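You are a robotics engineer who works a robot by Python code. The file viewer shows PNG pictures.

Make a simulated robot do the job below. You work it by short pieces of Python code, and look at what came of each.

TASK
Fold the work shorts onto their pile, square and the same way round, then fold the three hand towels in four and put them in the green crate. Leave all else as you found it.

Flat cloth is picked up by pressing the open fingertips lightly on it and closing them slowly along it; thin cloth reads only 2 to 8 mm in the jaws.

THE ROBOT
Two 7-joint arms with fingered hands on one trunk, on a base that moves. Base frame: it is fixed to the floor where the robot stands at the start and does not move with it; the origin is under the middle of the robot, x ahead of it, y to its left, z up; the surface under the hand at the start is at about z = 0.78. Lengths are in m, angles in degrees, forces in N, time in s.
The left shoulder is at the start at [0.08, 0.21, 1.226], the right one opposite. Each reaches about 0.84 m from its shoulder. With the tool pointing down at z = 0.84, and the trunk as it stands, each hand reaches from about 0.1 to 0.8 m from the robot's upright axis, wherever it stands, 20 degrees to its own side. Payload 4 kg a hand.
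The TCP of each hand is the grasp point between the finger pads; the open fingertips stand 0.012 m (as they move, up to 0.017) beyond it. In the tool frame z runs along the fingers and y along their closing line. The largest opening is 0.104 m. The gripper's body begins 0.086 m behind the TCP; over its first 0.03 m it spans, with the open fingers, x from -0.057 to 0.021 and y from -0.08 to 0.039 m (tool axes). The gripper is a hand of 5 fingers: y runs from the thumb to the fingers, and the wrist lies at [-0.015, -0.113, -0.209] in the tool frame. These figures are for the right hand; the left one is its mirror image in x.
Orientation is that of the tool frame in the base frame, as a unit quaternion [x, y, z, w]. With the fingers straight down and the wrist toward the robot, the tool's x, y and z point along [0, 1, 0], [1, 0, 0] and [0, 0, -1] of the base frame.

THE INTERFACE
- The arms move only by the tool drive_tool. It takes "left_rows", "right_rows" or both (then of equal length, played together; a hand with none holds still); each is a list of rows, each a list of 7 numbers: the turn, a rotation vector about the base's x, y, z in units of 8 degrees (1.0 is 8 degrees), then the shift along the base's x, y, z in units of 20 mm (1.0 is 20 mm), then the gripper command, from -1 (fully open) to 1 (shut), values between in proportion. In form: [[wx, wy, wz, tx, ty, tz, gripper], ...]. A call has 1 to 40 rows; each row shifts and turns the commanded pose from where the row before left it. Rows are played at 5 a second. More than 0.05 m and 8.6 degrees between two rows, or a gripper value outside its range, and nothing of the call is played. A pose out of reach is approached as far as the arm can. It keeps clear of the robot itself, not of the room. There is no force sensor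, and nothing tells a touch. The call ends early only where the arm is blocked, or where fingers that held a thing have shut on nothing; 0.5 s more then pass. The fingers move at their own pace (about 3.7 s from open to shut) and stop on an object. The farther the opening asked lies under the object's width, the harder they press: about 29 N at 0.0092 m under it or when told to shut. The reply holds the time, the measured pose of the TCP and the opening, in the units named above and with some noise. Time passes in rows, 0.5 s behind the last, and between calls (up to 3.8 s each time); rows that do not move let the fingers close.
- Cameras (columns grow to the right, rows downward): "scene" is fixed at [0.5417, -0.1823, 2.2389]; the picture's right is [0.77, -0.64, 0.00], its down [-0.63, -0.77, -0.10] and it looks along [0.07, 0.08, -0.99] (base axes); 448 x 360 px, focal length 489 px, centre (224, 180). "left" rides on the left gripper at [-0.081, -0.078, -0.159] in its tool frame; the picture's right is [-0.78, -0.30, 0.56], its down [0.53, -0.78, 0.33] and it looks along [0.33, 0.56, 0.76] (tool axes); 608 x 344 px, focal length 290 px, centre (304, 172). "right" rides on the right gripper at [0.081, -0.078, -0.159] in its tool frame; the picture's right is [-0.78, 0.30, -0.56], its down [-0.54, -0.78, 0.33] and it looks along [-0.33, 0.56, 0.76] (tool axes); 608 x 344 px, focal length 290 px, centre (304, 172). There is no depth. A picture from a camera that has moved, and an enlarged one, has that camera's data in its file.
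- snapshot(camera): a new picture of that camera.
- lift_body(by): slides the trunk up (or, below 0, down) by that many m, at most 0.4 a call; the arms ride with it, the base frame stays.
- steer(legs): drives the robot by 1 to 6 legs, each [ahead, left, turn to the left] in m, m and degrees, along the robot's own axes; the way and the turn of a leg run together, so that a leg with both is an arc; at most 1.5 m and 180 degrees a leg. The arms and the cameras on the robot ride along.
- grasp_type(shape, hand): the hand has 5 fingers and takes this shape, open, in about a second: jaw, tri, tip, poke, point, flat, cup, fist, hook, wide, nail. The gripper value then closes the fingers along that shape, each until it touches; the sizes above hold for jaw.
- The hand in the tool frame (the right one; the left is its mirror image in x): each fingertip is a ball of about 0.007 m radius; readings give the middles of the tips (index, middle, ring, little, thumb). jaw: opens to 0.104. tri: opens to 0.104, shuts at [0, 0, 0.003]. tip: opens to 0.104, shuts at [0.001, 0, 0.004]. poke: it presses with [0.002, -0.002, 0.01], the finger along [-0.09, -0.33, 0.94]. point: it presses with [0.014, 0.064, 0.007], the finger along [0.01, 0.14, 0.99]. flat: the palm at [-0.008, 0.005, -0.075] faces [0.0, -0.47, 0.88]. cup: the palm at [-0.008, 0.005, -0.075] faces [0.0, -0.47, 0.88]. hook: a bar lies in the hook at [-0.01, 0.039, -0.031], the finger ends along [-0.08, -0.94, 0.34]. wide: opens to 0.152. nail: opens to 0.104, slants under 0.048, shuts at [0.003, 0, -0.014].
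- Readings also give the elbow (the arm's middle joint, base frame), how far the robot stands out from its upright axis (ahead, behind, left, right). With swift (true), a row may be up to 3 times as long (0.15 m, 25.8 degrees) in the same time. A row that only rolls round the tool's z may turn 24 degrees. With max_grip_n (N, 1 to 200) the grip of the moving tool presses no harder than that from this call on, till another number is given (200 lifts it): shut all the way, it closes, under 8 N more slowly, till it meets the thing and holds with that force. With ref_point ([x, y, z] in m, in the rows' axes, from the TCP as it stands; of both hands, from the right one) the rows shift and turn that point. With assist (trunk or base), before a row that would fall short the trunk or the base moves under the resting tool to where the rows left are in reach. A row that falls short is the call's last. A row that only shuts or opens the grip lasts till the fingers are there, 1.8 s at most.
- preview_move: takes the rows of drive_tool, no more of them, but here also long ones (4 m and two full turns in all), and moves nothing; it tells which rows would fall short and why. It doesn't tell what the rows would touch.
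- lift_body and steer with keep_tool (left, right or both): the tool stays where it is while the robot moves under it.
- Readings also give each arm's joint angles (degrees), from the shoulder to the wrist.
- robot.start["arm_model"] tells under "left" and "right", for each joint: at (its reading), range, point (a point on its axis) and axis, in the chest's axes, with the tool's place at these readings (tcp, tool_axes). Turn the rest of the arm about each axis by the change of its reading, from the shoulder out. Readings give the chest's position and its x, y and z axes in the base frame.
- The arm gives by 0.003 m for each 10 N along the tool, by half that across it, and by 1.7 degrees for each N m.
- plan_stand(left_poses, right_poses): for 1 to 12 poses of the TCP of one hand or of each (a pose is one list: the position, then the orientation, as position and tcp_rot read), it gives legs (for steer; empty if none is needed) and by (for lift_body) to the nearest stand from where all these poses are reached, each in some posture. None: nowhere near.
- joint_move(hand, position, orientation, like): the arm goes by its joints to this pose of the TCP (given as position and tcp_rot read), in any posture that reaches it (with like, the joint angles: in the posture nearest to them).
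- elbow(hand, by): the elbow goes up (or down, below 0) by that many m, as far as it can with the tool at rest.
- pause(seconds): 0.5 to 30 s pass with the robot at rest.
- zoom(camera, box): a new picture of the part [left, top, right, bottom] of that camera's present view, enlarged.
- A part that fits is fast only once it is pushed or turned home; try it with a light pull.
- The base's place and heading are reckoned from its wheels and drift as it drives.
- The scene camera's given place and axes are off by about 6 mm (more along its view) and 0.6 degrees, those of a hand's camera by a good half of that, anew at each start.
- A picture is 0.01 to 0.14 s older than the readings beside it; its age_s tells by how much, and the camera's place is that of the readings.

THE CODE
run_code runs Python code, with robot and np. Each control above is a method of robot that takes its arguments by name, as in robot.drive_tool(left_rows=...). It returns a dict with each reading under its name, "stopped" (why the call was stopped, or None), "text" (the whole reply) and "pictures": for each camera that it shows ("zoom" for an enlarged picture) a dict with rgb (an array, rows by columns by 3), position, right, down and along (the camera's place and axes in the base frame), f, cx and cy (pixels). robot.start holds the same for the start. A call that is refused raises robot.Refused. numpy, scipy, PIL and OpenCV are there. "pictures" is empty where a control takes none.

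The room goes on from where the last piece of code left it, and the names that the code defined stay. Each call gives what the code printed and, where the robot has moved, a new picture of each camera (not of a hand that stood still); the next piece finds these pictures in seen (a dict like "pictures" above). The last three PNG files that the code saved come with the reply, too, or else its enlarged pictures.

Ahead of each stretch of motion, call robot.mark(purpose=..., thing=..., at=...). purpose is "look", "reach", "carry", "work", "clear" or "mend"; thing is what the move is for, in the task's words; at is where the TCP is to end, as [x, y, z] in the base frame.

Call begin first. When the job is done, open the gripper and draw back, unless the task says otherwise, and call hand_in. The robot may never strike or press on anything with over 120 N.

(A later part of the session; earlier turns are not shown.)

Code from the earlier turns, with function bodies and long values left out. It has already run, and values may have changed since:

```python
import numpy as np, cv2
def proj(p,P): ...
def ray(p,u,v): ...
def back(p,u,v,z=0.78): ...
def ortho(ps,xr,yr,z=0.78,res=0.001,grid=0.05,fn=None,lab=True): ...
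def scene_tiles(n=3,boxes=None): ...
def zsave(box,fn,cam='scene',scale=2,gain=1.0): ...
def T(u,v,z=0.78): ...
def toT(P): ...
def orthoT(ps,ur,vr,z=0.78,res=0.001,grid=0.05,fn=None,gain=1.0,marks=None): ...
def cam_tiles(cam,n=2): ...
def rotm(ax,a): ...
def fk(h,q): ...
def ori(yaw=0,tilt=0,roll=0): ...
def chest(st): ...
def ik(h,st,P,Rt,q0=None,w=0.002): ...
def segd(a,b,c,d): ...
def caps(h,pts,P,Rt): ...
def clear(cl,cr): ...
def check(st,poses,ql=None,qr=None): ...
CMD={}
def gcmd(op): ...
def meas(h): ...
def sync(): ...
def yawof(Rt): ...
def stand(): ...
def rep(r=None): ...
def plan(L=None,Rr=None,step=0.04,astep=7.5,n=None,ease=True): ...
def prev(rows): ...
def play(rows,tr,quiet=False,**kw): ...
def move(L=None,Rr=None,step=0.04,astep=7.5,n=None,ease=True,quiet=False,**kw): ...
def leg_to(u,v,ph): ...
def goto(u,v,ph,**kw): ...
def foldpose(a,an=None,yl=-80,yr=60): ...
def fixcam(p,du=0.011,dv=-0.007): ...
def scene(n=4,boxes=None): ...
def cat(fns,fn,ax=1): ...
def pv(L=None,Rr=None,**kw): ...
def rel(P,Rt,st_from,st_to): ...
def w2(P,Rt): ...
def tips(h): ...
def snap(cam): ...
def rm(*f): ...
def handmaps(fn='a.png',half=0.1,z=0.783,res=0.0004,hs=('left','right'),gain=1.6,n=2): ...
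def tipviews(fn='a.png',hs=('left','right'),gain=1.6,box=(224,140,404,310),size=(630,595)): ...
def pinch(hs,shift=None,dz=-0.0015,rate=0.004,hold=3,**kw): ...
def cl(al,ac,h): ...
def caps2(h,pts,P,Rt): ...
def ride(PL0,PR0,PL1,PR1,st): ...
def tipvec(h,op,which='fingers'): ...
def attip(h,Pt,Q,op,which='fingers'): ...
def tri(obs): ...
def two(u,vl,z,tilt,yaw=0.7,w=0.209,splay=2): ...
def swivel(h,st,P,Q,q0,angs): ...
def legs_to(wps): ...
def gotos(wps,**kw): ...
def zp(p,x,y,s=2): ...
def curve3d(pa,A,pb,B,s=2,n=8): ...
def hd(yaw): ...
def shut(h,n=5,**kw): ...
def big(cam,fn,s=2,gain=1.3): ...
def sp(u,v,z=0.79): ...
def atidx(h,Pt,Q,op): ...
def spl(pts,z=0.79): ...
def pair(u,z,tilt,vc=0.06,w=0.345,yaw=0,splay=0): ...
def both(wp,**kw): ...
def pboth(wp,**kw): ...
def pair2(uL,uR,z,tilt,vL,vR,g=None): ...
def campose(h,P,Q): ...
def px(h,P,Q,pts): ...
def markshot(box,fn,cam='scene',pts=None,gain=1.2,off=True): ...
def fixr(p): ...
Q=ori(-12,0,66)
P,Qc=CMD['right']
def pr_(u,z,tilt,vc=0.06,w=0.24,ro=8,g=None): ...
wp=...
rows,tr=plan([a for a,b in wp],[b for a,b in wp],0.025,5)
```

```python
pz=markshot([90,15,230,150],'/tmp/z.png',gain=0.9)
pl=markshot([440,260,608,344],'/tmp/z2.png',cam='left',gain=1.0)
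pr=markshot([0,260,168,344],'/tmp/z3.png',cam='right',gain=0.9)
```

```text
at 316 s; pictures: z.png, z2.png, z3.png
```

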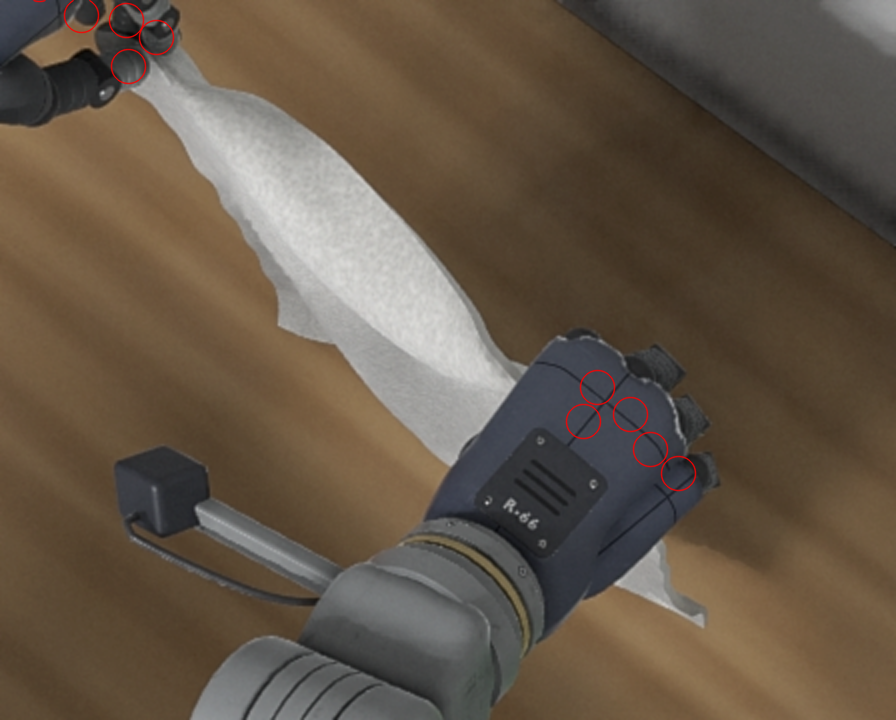

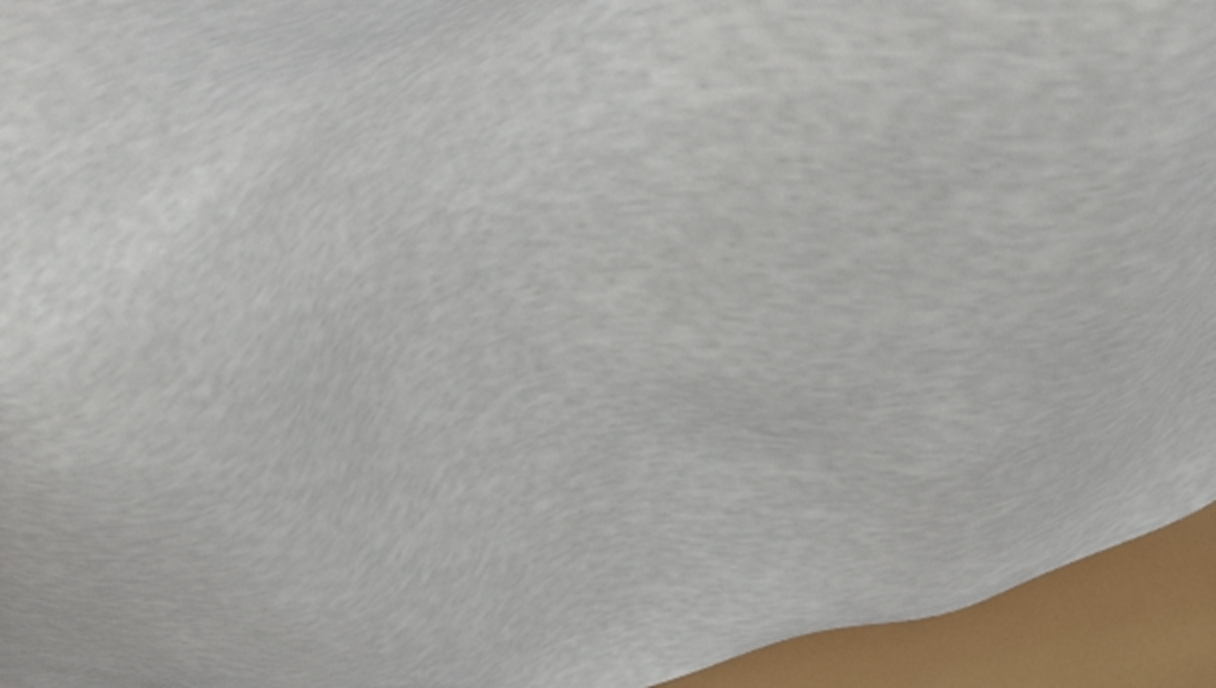

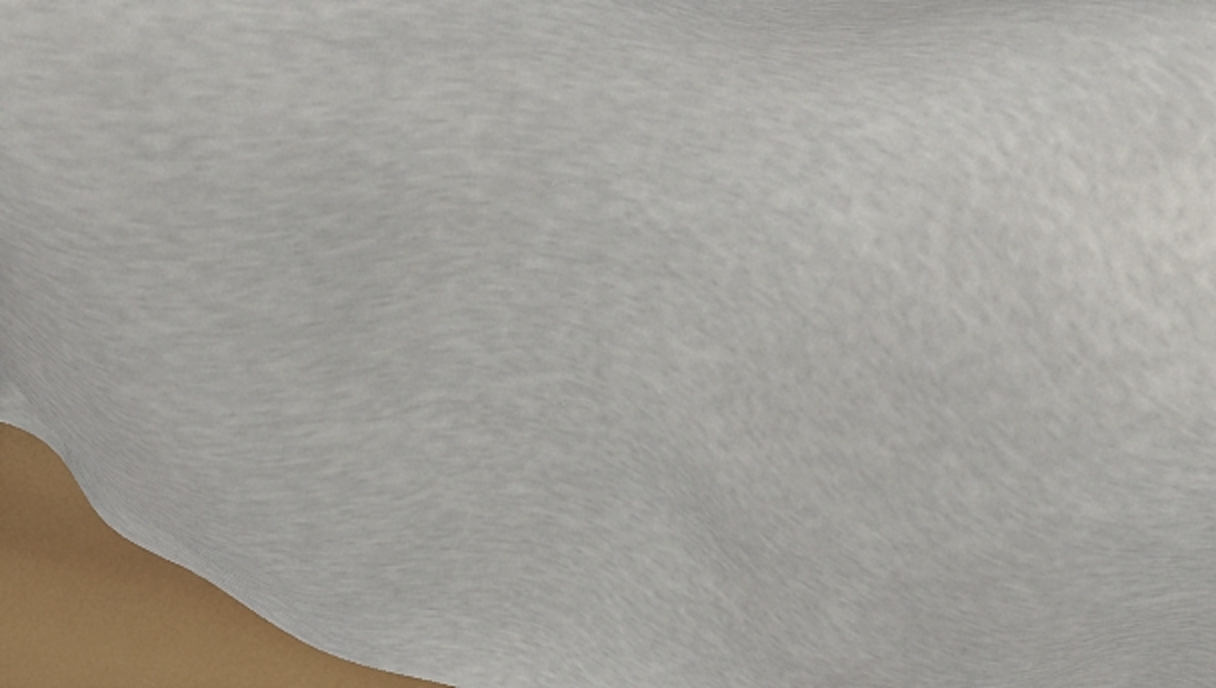

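```python
print(np.round(toT(back(pz,278/2,323/2,0.83)),3),np.round(toT(back(pz,706/2,628/2,0.83)),3))
wp=[pr_(0.705,1.185,18,w=0.243),pr_(0.615,1.15,14,w=0.243),pr_(0.515,1.08,8,w=0.243),pr_(0.425,1.0,3,w=0.243),pr_(0.365,0.94,0,w=0.243)]
wf=[pr_(0.43,0.948,-4,w=0.243),pr_(0.52,0.92,-12,w=0.243),pr_(0.59,0.865,-16,w=0.243),pr_(0.62,0.812,-16,w=0.243,ro=4)]
check(stand(),[(a[0],a[1],b[0],b[1]) for a,b in wp+wf],np.array([-10,58,-2,84,-3,-85,14.]),np.array([13,60,-25,87,15,-84,24.]))
r=pboth(wp+wf,step=0.03)
```

```text
[0.687 0.204 0.83 ] [ 0.693 -0.09   0.83 ]
L [ -8.  56.  -1.  76.  -2. -77.  13.] 0.000 0 elb [0.33 0.25 1.13] | R [ 12.  58. -26.  78.  15. -76.  23.] 0.000 0 elb [ 0.33 -0.19  1.14] clr 0.068
L [-10.  43.  -2.  97.  -2. -89.  14.] 0.000 0 elb [0.28 0.26 1.08] | R [ 16.  46. -28.  99.  13. -88.  24.] 0.000 0 elb [ 0.29 -0.2   1.09] clr 0.070
L [-11.  24.  -3. 114.  -3. -93.  16.] 0.000 0 elb [0.2  0.27 1.03] | R [ 21.  26. -31. 116.   9. -93.  21.] 0.000 0 elb [ 0.2  -0.18  1.03] clr 0.073
L [-13.   1.  -4. 124.  -5. -85.  18.] 0.000 0 elb [0.08 0.29 1.01] | R [ 22.  -2. -29. 126.   1. -84.  10.] 0.000 0 elb [ 0.07 -0.13  1.01] clr 0.076
L [-14. -17.  -6. 126.  -7. -71.  22.] 0.000 0 elb [-0.01  0.32  1.03] | R [ 20. -22. -22. 128.  -1. -70.   1.] 0.000 0 elb [-0.03 -0.1   1.04] clr 0.077
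L [-11.   1.  -3. 115.  -1. -82.  17.] 0.000 0 elb [0.08 0.29 1.01] | R [ 18.  -1. -24. 117.   3. -82.   9.] 0.000 0 elb [ 0.07 -0.13  1.01] clr 0.078
L [ -9.  21.  -1.  89.   4. -84.  12.] 0.000 0 elb [0.18 0.28 1.02] | R [ 13.  21. -22.  90.  11. -84.  12.] 0.000 0 elb [ 0.18 -0.16  1.02] clr 0.080
L [ -8.  34.  -1.  60.   5. -72.   9.] 0.000 0 elb [0.24 0.27 1.05] | R [  9.  34. -21.  62.  15. -72.  11.] 0.000 0 elb [ 0.25 -0.16  1.05] clr 0.081
L [ -8.  41.  -2.  39.   2. -59.  10.] 0.000 0 elb [0.27 0.26 1.07] | R [  4.  40. -22.  42.  14. -60.  11.] 0.000 0 elb [ 0.28 -0.15  1.07] clr 0.056
29 rows: every row is in reach
at 316 s; pictures: scene
```

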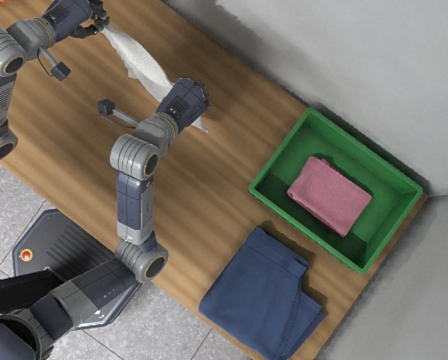

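```python
robot.mark(purpose='work',thing='white hand towel (first fold: lay the lower half)',at=wp[-1][1][0].tolist())
r=both(wp,step=0.03)
S=scene(); ps=S
_=orthoT(S,(0.3,0.8),(-0.2,0.32),z=0.783,res=0.0007,fn='/tmp/o.png',gain=1.0)
```

```text
t=320.6 stopped=None stand=[0.016 0.077 0.4   1.311]
  left T [0.365 0.181 0.94 ] err [ 0.  -0.5  0. ] yaw 0 z [-0.   -0.14 -0.99] open 0.0044 q [-15, -17, -6, 126, -8, -72, 23] elb [-0.01  0.32  1.03]
  right T [ 0.364  -0.0611  0.9409] err [-1.   0.4  0.9] yaw 0 z [ 0.    0.14 -0.99] open 0.0 q [28, -24, -27, 128, -1, -69, -4] elb [-0.03 -0.07  1.04]
at 321 s; pictures: scene, right, left, o.png
```

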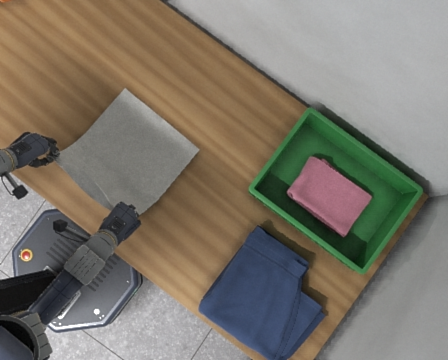

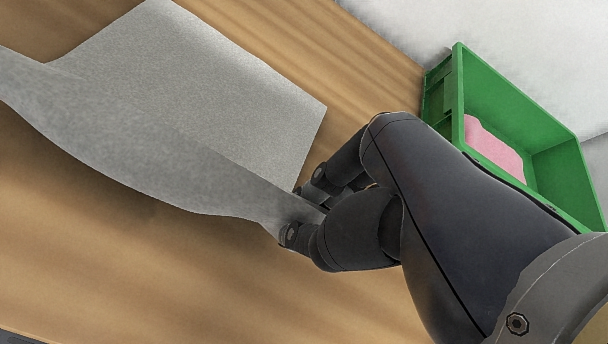

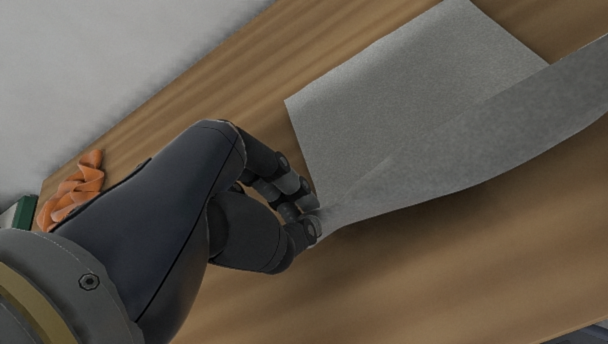

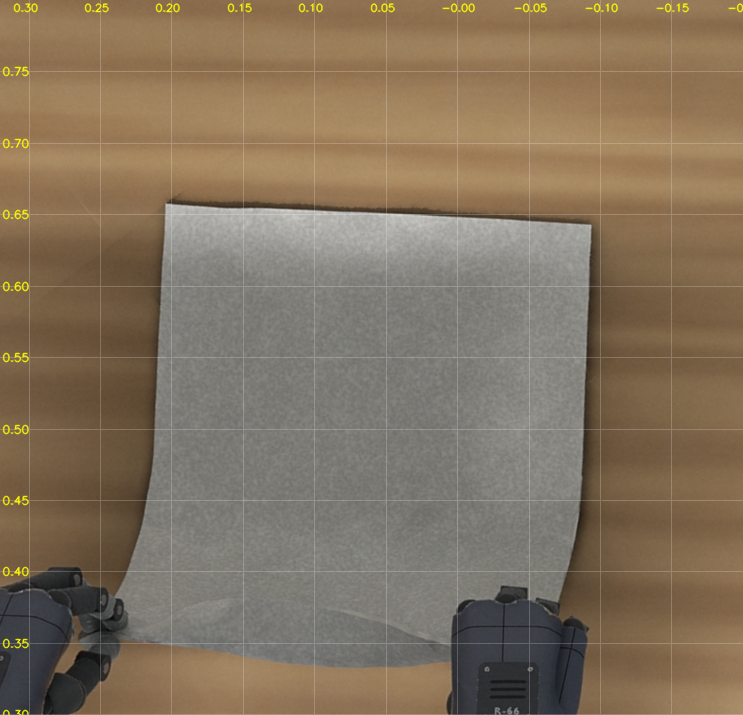

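```python
def pf(du,z,tilt,ro=8,g=None,uL=0.622,uR=0.610,vL=0.178,vR=-0.066):
    dv=-du*0.042
    return (T(uL+du,vL+dv,z),ori(-2.4,tilt,-ro),g),(T(uR+du,vR+dv,z),ori(-2.4,tilt,ro),g)
wf=[pf(-0.185,0.948,-3),pf(-0.095,0.92,-10),pf(-0.03,0.865,-14),pf(-0.008,0.83,-14,ro=5)]
robot.mark(purpose='work',thing='white hand towel (first fold)',at=pf(0,0.806,-14)[1][0].tolist())
r=both(wf,step=0.025)
S=scene(); ps=S
_=orthoT(S,(0.35,0.75),(-0.2,0.32),z=0.787,res=0.0006,fn='/tmp/o.png',gain=1.0,marks=list(tips('left'))+list(tips('right')))
pr=big('right','/tmp/z2.png',gain=1.1)
pl=big('left','/tmp/z3.png',gain=1.3)
```

```text
t=323.9 stopped=None stand=[0.016 0.077 0.4   1.311]
  left T [0.6143 0.1771 0.83  ] err [ 0.3 -1.2  0. ] yaw -3 z [-0.25 -0.07 -0.97] open 0.0044 q [-9, 37, -1, 49, 2, -63, 8] elb [0.26 0.27 1.06]
  right T [ 0.6018 -0.0659  0.8308] err [-0.2 -0.2  0.8] yaw -1 z [-0.24  0.1  -0.97] open 0.0 q [15, 35, -35, 57, 17, -64, 18] elb [ 0.25 -0.18  1.06]
at 324 s; pictures: scene, right, left, o.png, z2.png, z3.png
```

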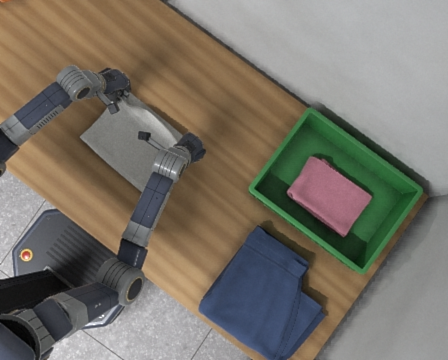

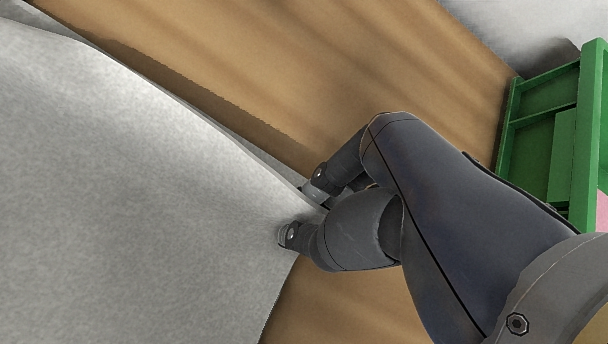

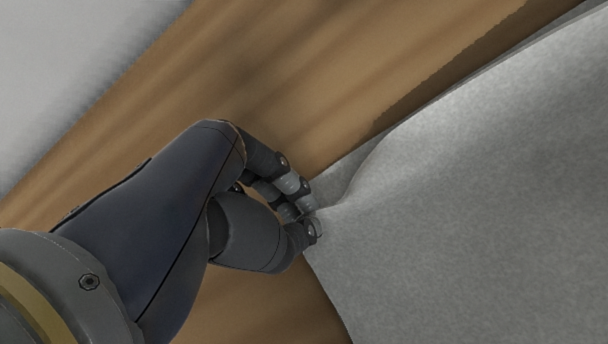

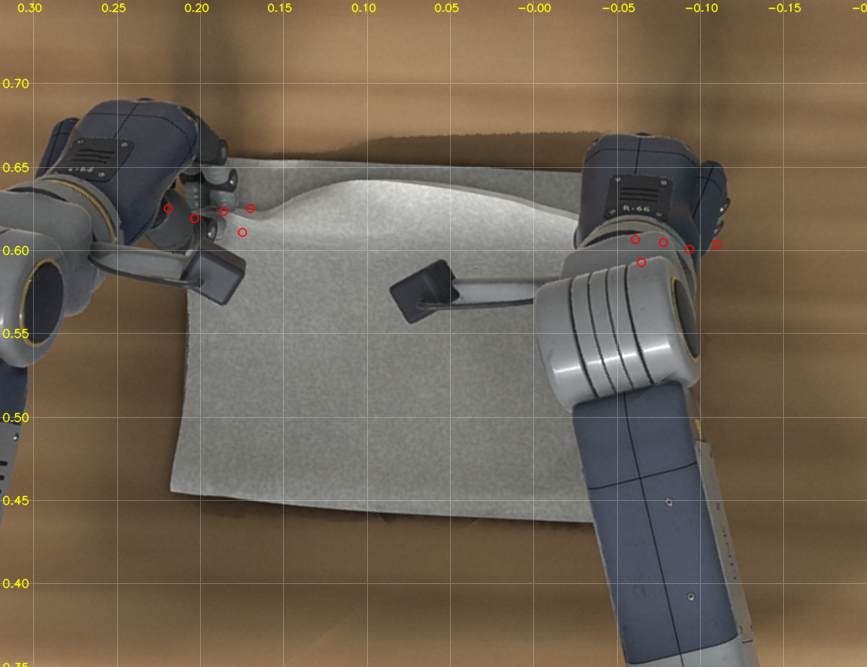

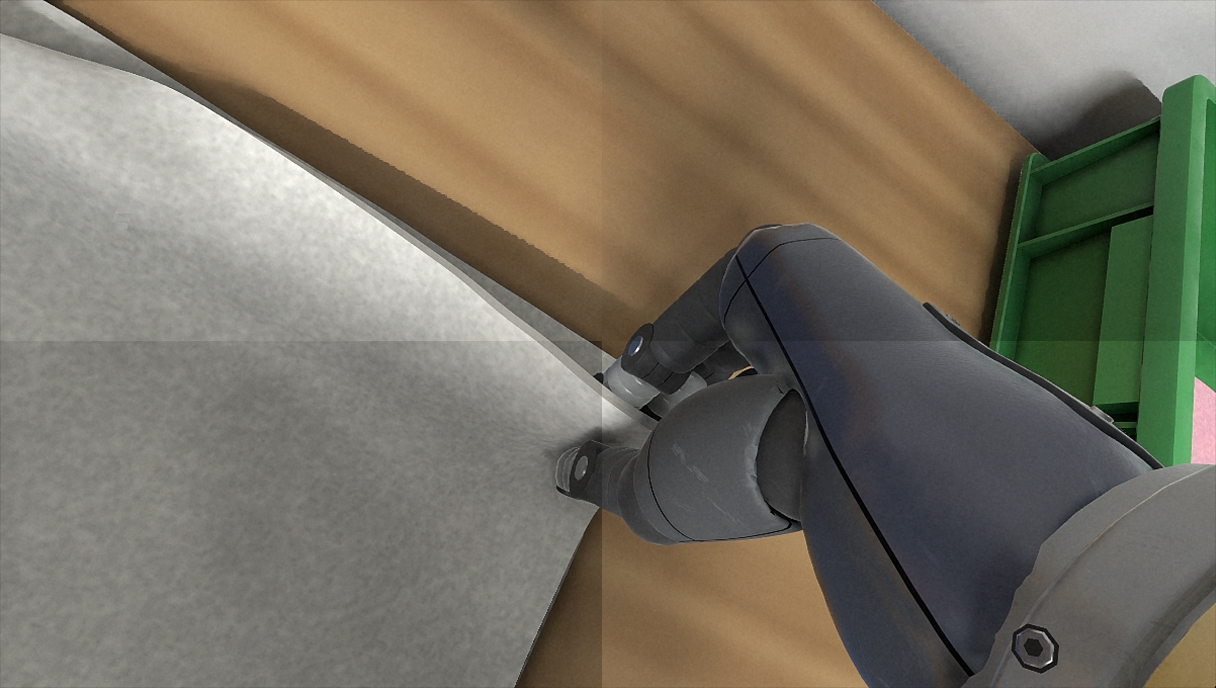

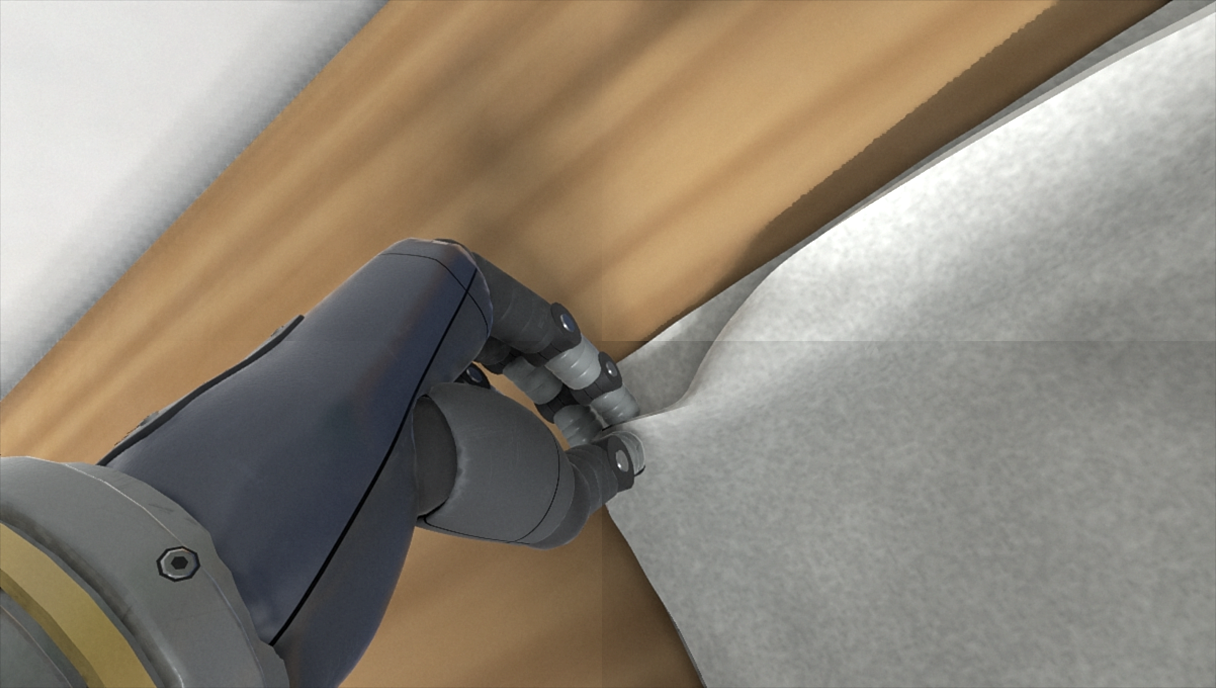

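```python
a1=((T(0.623,0.178,0.806),ori(-2.4,-2,-3),None),(T(0.613,-0.066,0.806),ori(-2.4,-20,3),None))
r=both([a1],n=4,quiet=True)
robot.mark(purpose='clear',thing='white hand towel',at=T(0.64,-0.07,0.87).tolist())
a2=((T(0.632,0.178,0.805),ori(-2.4,-2,-3),gcmd(0.024)),(T(0.622,-0.066,0.806),ori(-2.4,-20,3),gcmd(0.02)))
a3=((T(0.645,0.178,0.807),ori(-2.4,-2,-3),gcmd(0.046)),(T(0.64,-0.067,0.81),ori(-2.4,-18,3),gcmd(0.04)))
r=both([a2],n=4,ease=False,quiet=True,max_grip_n=200)
r=both([a3],n=4,ease=False,quiet=True)
a4=((T(0.64,0.19,0.87),ori(-10,0,0),gcmd(0.054)),(T(0.64,-0.085,0.87),ori(0,-10,0),None))
r=both([a4],step=0.025)
S=scene(); ps=S
_=orthoT(S,(0.35,0.75),(-0.2,0.32),z=0.787,res=0.0006,fn='/tmp/o.png',gain=1.0)
pr=big('right','/tmp/z2.png',gain=1.1)
pl=big('left','/tmp/z3.png',gain=1.3)
```

```text
t=330.0 stopped=None stand=[0.016 0.077 0.4   1.311]
  left T [0.64   0.1892 0.8703] err [ 0.  -0.8  0.3] yaw -10 z [ 0.  0. -1.] open 0.0537 q [-7, 32, -3, 61, 2, -56, 0] elb [0.23 0.27 1.05]
  right T [ 0.6397 -0.0847  0.8703] err [-0.3  0.3  0.3] yaw -0 z [-0.17 -0.   -0.99] open 0.0377 q [14, 41, -35, 56, 15, -65, 17] elb [ 0.27 -0.18  1.07]
at 330 s; pictures: scene, right, left, o.png, z2.png, z3.png
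```

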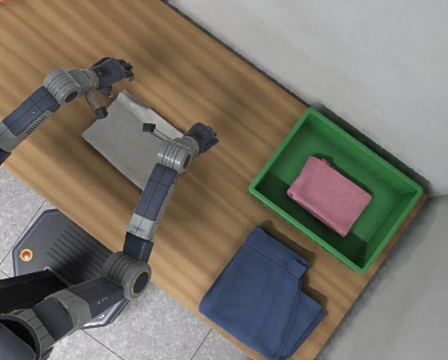

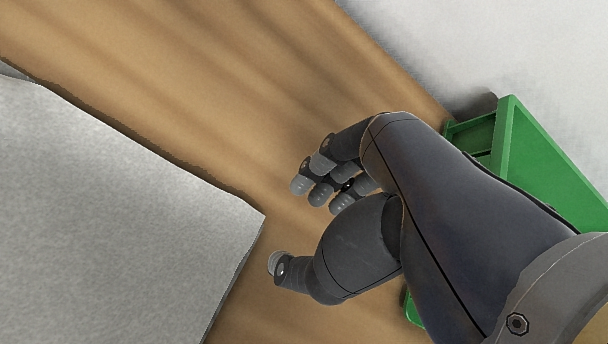

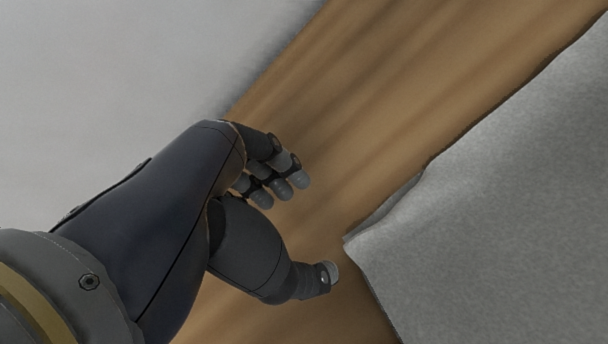

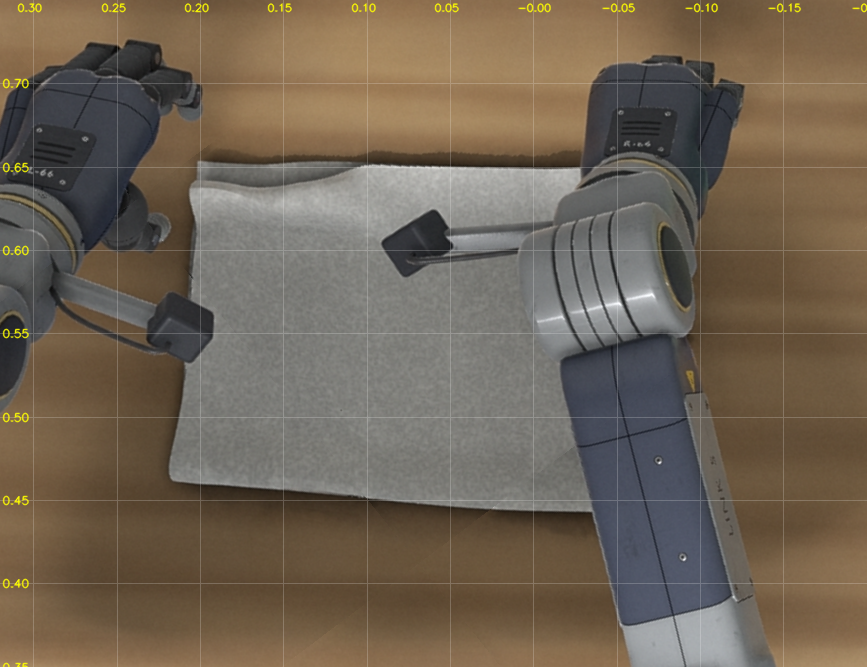

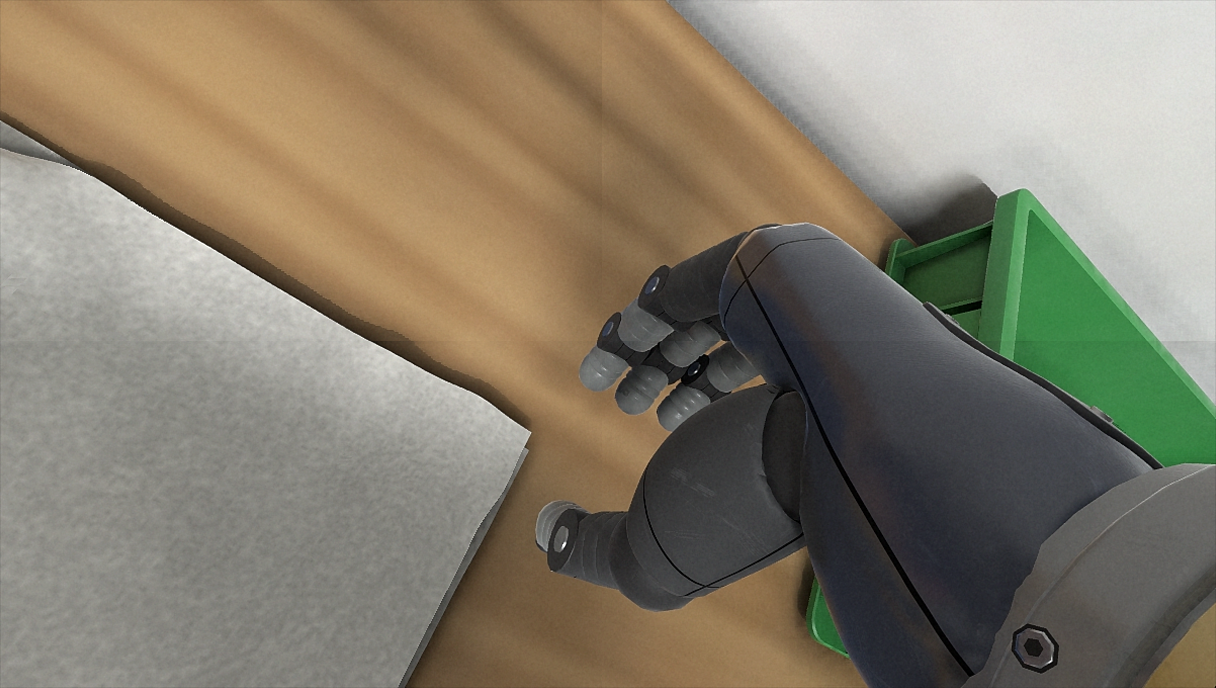

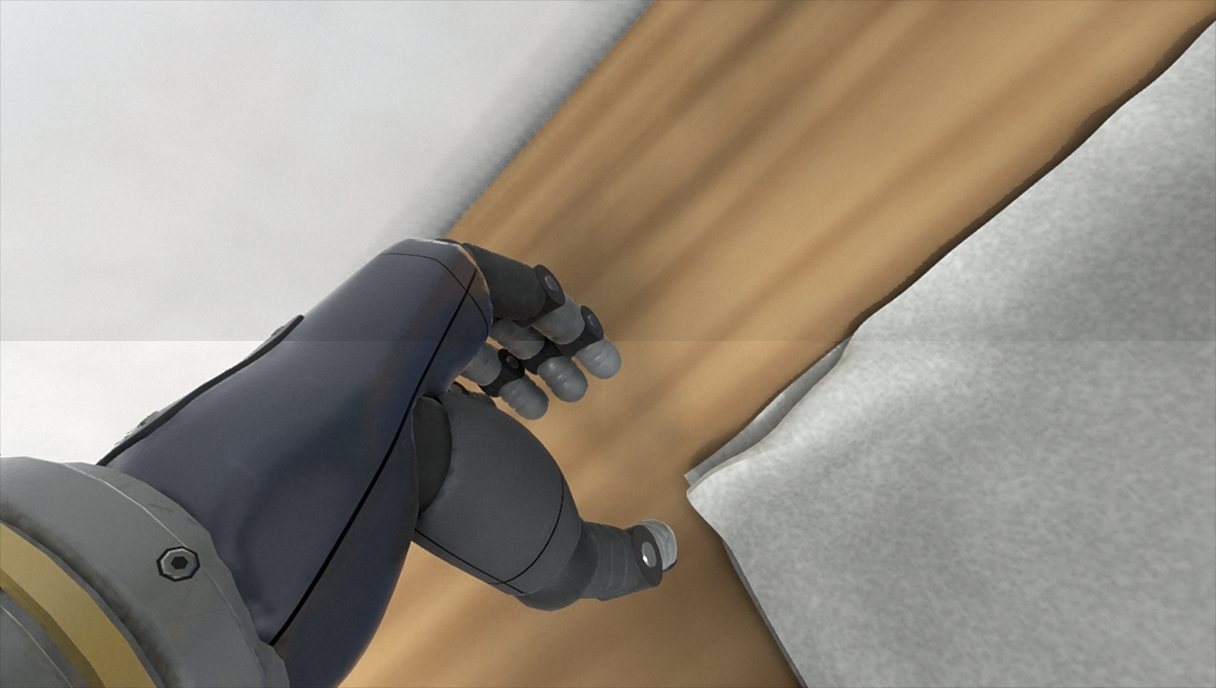

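```python
QR=ori(87.6,1)
Rw=[(T(0.60,-0.02,0.88),ori(35,-4),gcmd(0.05)),(T(0.546,0.06,0.84),ori(84,1),gcmd(0.054)),(T(0.542,0.067,0.815),QR,gcmd(0.054))]
Lw=[(T(0.58,0.29,0.94),ori(8,0),None),(T(0.53,0.35,0.995),ori(25,0),None),(T(0.525,0.355,1.0),ori(27,0),None)]
check(stand(),[(a[0],a[1],b[0],b[1]) for a,b in zip(Lw,Rw)],np.array([-7,32,-3,61,2,-56,0.]),np.array([14,41,-35,56,15,-65,17.]))
r=pv(Lw,Rw); assert 'every row' in r['text']
robot.mark(purpose='reach',thing='white hand towel (middle, for the second fold)',at=T(0.542,0.067,0.7945).tolist())
r=move(Lw,Rw,step=[0.04,0.04,0.02])
S=scene(); ps=S
_=orthoT(S,(0.35,0.75),(-0.2,0.32),z=0.787,res=0.0006,fn='/tmp/o.png',gain=1.0,marks=list(tips('right')))
```

```text
L [ -2.  23.   2.  87.  -5. -73.   7.] 0.000 0 elb [0.19 0.28 1.03] | R [ 17.  36. -40.  65.  32. -62. -18.] 0.000 0 elb [ 0.25 -0.19  1.06] clr 0.149
L [  0.  21.   5. 102. -13. -87.  15.] 0.000 0 elb [0.18 0.29 1.02] | R [  8.  39. -37.  49.  59. -68. -74.] 0.000 0 elb [ 0.27 -0.17  1.07] clr 0.235
L [  0.  21.   5. 103. -14. -89.  16.] 0.000 0 elb [0.18 0.29 1.02] | R [  5.  40. -37.  42.  62. -66. -81.] 0.000 0 elb [ 0.28 -0.16  1.07] clr 0.241
14 rows: every row is in reach
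t=333.5 stopped=None stand=[0.016 0.077 0.4   1.311]
  left T [0.5257 0.3547 1.0008] err [ 0.7 -0.3  0.8] yaw 27 z [-0.  0. -1.] open 0.0537 q [0, 21, 4, 104, -14, -90, 17] elb [0.18 0.29 1.02]
  right T [0.541  0.0677 0.815 ] err [-1.   0.7 -0. ] yaw 87 z [-0.    0.02 -1.  ] open 0.0524 q [8, 40, -42, 44, 65, -65, -79] elb [ 0.28 -0.17  1.07]
at 333 s; pictures: scene, right, left, o.png
```

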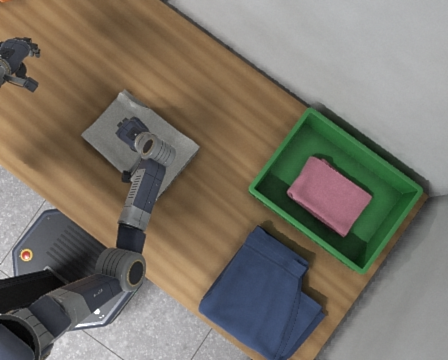

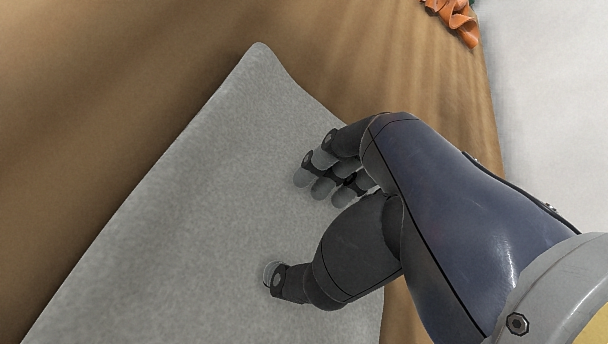

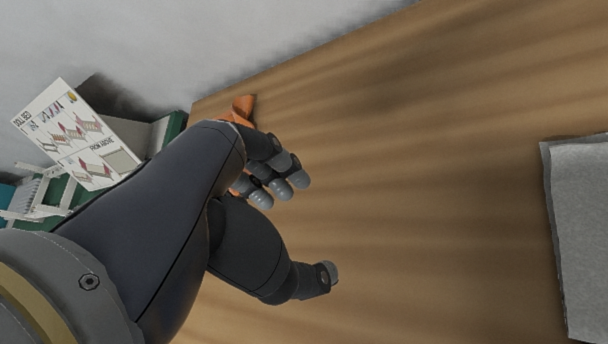

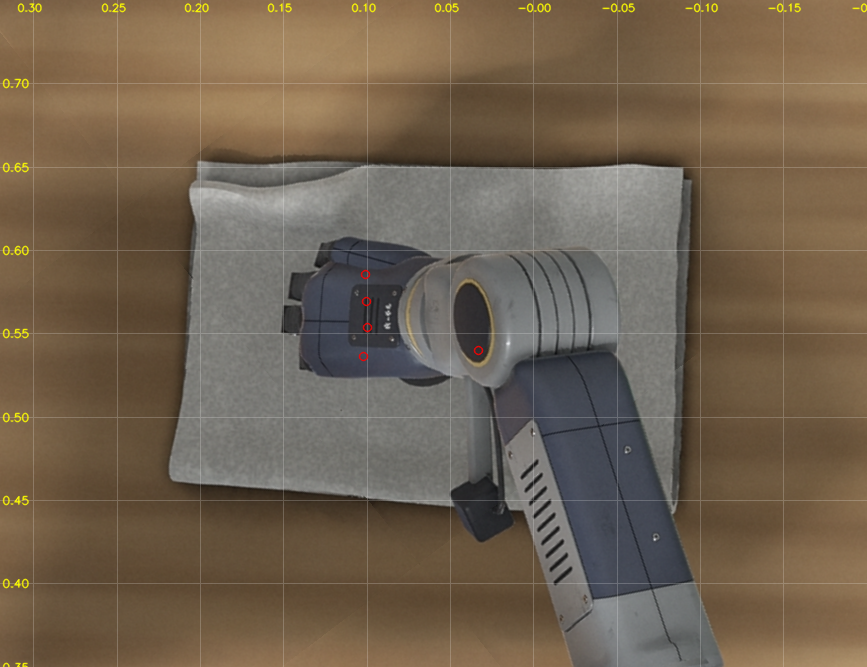

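```python
r=move(None,[(T(0.543,0.066,0.7975),QR,gcmd(0.058))],n=4,quiet=True)
r=pinch(['right'],dz=-0.003,max_grip_n=18)
print(np.round(tips('right'),4))
S=scene(); ps=S
_=orthoT(S,(0.35,0.75),(-0.2,0.32),z=0.787,res=0.0006,fn='/tmp/o.png',gain=1.0,marks=list(tips('right')))
```

```text
t=339.6 stopped=None stand=[0.016 0.077 0.4   1.311]
  left T [0.5251 0.3551 1.0007] err [0.1 0.1 0.7] yaw 27 z [-0.  0. -1.] open 0.0537 q [0, 21, 4, 104, -14, -89, 17] elb [0.18 0.29 1.02]
  right T [0.5433 0.0679 0.7979] err [0.3 1.9 3.4] yaw 87 z [ 0.    0.02 -1.  ] open 0.015 q [6, 41, -41, 38, 67, -63, -83] elb [ 0.28 -0.16  1.07]
[[0.5382 0.0822 0.7943]
 [0.5548 0.0831 0.7954]
 [0.5707 0.0787 0.7984]
 [0.5867 0.0799 0.811 ]
 [0.5417 0.0623 0.7978]]
at 340 s; pictures: scene, right, o.png
```

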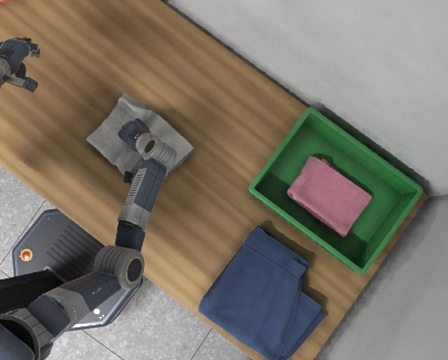

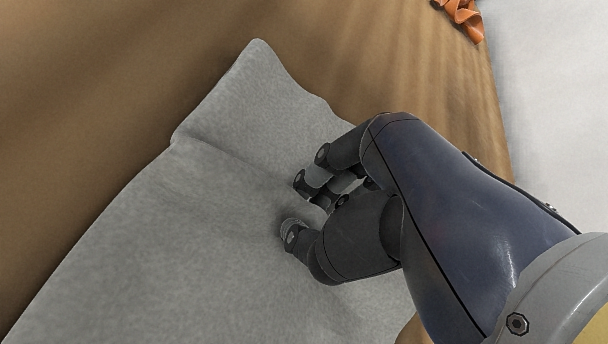

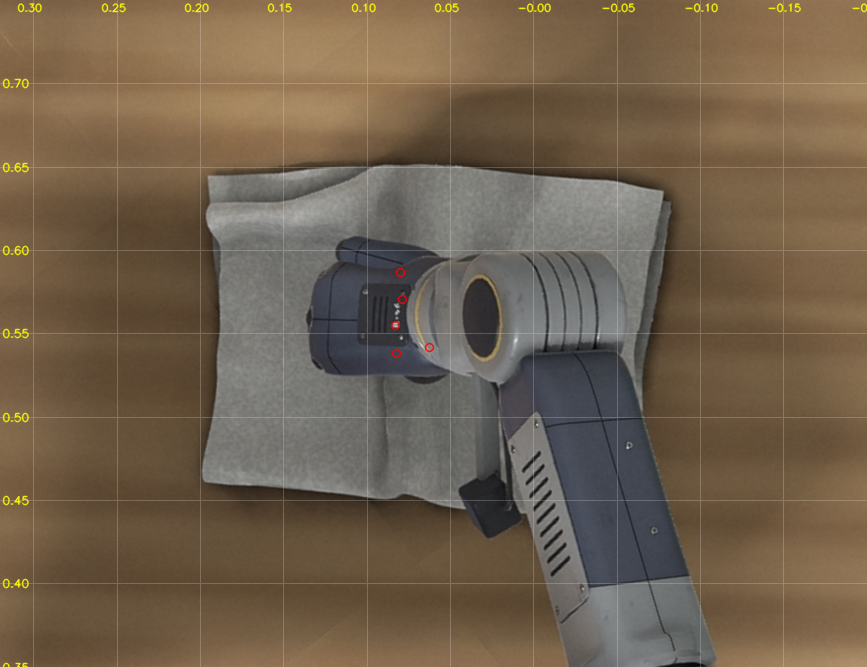

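```python
robot.mark(purpose='work',thing='white hand towel (second fold: lift by the middle)',at=T(0.57,0.03,1.05).tolist())
r=move(None,[(T(0.543,0.066,0.83),QR,None),(T(0.545,0.064,0.96),ori(85,2),None),(T(0.57,0.03,1.05),ori(60,5),None)],step=[0.012,0.022,0.025],astep=5)
pz=markshot([90,60,220,190],'/tmp/z.png',gain=1.1)
pr=big('right','/tmp/z2.png',gain=1.1)
pl=big('left','/tmp/z3.png',gain=1.3)
```

```text
t=343.3 stopped=None stand=[0.016 0.077 0.4   1.31 ]
  left T [0.5254 0.3547 1.0007] err [ 0.4 -0.3  0.7] yaw 27 z [-0.  0. -1.] open 0.0537 q [0, 21, 4, 104, -14, -90, 17] elb [0.18 0.29 1.02]
  right T [0.5702 0.0302 1.0511] err [0.2 0.2 1.1] yaw 60 z [ 0.05  0.08 -1.  ] open 0.0099 q [20, 47, -39, 83, 54, -82, -30] elb [ 0.29 -0.21  1.09]
at 345 s; pictures: scene, right, z.png, z2.png, z3.png
```

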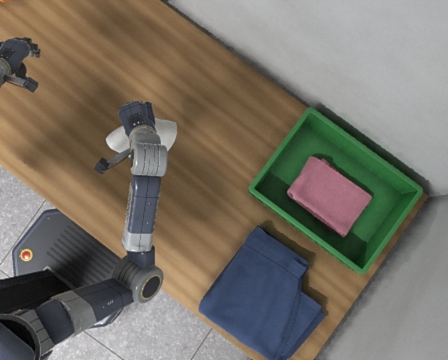

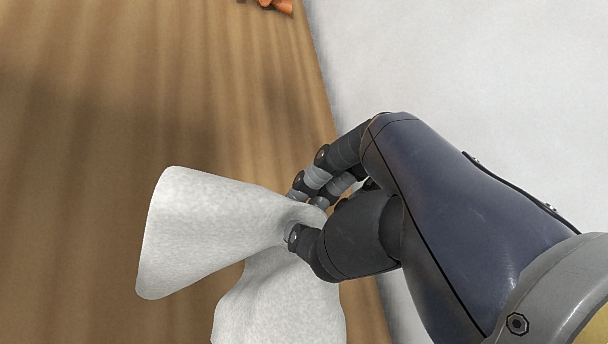

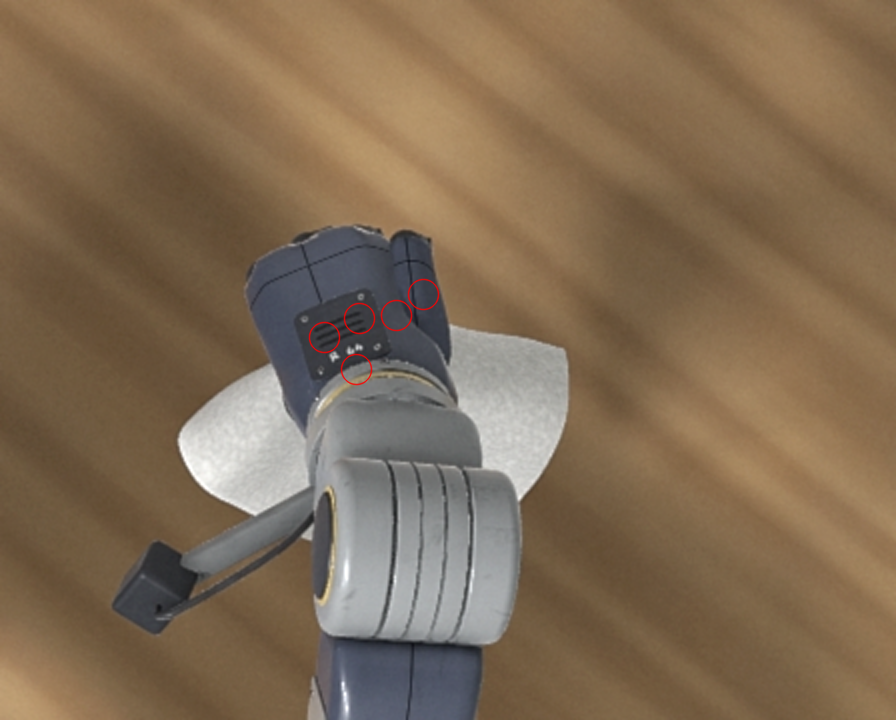

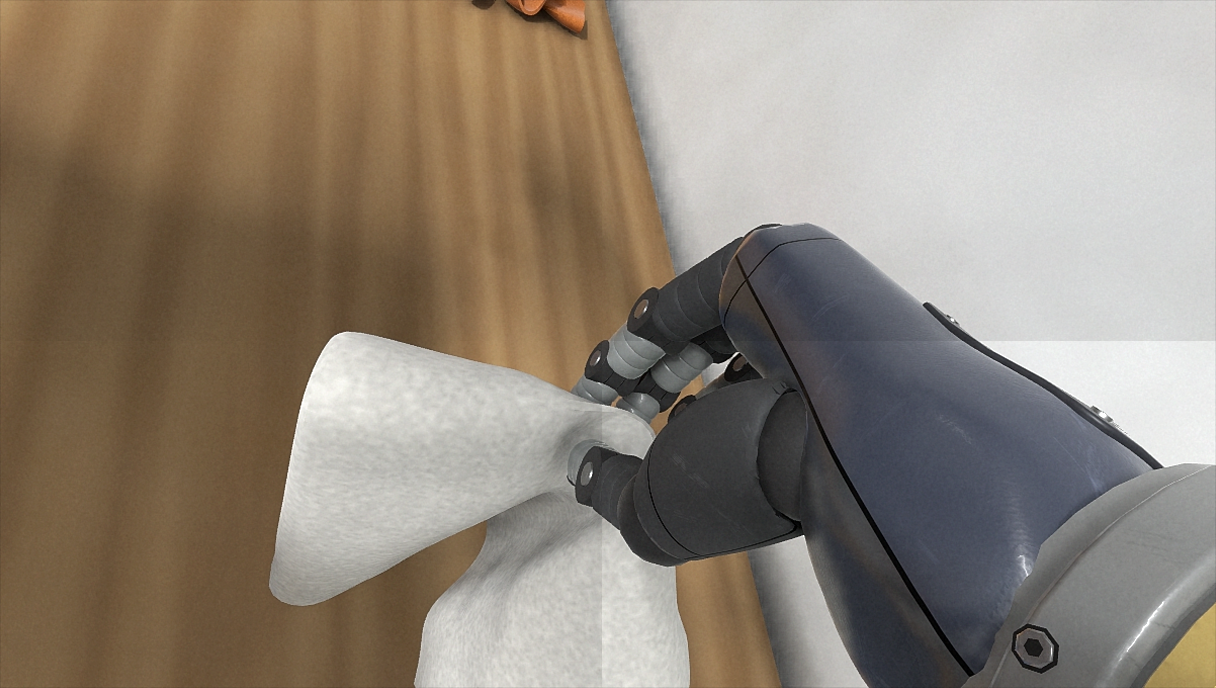

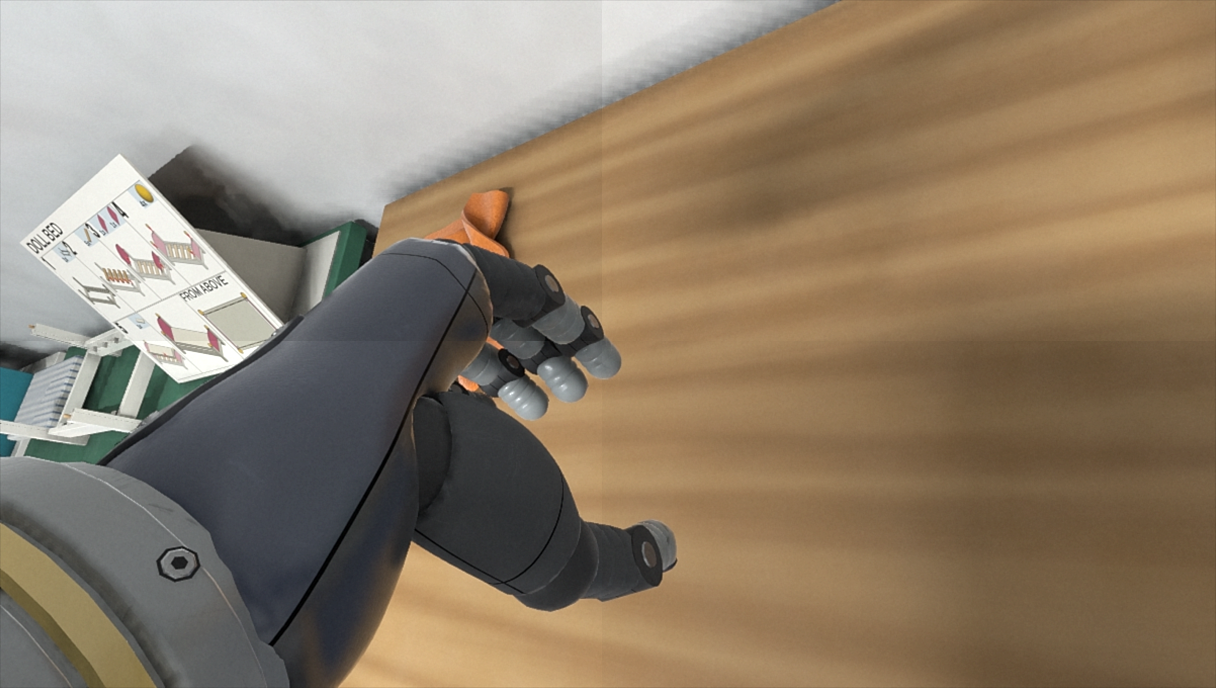

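```python
st1=stand(); st2=(0.15,-0.26,0,1.31)
PL2,QL2=rel(*CMD['left'],st1,st2); print(np.round(toT(PL2),3))
check(st2,[(PL2,QL2,T(u,-0.48,z),ori(0,t)) for u,z,t in [(0.70,1.09,5),(0.70,0.95,-5),(0.73,0.92,-10),(0.78,0.875,-13),(0.825,0.835,-13)]],None,np.array([20,47,-39,83,10,-82,0.]))
P1,Q1=rel(T(0.70,-0.48,1.09),ori(0,5),st2,st1); print(np.round(toT(P1),3))
```

```text
[0.661 0.014 1.   ]
L [  2.  21.   3. 103. -14. -89.  17.] 0.000 0 elb [ 0.32 -0.05  1.02] | R [ 27.  39. -30. 103.  15. -94.  11.] 0.000 0 elb [ 0.38 -0.56  1.06] clr 0.267
L [  2.  21.   3. 103. -14. -89.  17.] 0.000 0 elb [ 0.32 -0.05  1.02] | R [ 27.  29. -33.  88.  12. -80.   8.] 0.000 0 elb [ 0.34 -0.54  1.04] clr 0.259
L [  2.  21.   3. 103. -14. -89.  17.] 0.000 0 elb [ 0.32 -0.05  1.02] | R [ 23.  36. -32.  73.  15. -77.   8.] 0.000 0 elb [ 0.37 -0.54  1.06] clr 0.268
L [  2.  21.   3. 103. -14. -89.  17.] 0.000 0 elb [ 0.32 -0.05  1.02] | R [ 16.  45. -30.  48.  18. -66.   7.] 0.000 0 elb [ 0.42 -0.54  1.09] clr 0.294
L [  2.  21.   3. 103. -14. -89.  17.] 0.000 0 elb [ 0.32 -0.05  1.02] | R [  7.  58. -27.  16.  23. -49.   1.] 0.000 0 elb [ 0.47 -0.51  1.14] clr 0.320
[ 0.568 -0.139  1.09 ]
at 345 s; pictures: none, as the robot has not moved
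```

```python
robot.mark(purpose='carry',thing='white hand towel to the green crate',at=T(0.70,-0.48,1.09).tolist())
r=move(None,[(T(0.57,-0.06,1.08),ori(28,5),None),(T(0.572,-0.14,1.09),ori(0,5),None)],step=0.025,astep=6)
r=goto(0.15,-0.26,0)
S=scene(); ps=S
_=orthoT(S,(0.5,1.0),(-0.8,-0.25),z=0.88,res=0.0007,fn='/tmp/o.png',gain=1.2)
pr=big('right','/tmp/z2.png',gain=1.1)
```

```text
t=347.7 stopped=None stand=[0.016 0.077 0.4   1.311]
  left T [0.5253 0.3545 1.0008] err [ 0.3 -0.5  0.8] yaw 27 z [-0.  0. -1.] open 0.0537 q [0, 21, 4, 104, -14, -90, 17] elb [0.18 0.29 1.02]
  right T [ 0.5715 -0.1402  1.0909] err [-0.5 -0.2  0.9] yaw -0 z [ 0.09 -0.   -1.  ] open 0.0092 q [32, 41, -36, 103, 18, -93, 14] elb [ 0.25 -0.24  1.07]
leg [ 0.133 -0.338 -0.4  ]
t=350.7 stopped=None stand=[ 0.144 -0.266 -0.5    1.311]
  left T [0.6613 0.0021 1.001 ] err [0. 0. 0.] yaw 26 z [ 0.  0. -1.] open 0.0537 q [0, 21, 4, 104, -14, -90, 17] elb [ 0.32 -0.06  1.02]
  right T [ 0.6992 -0.4924  1.0908] err [0. 0. 0.] yaw -1 z [ 0.09  0.   -1.  ] open 0.0092 q [32, 40, -36, 103, 18, -93, 14] elb [ 0.37 -0.58  1.07]
at 353 s; pictures: scene, right, left, o.png, z2.png
```

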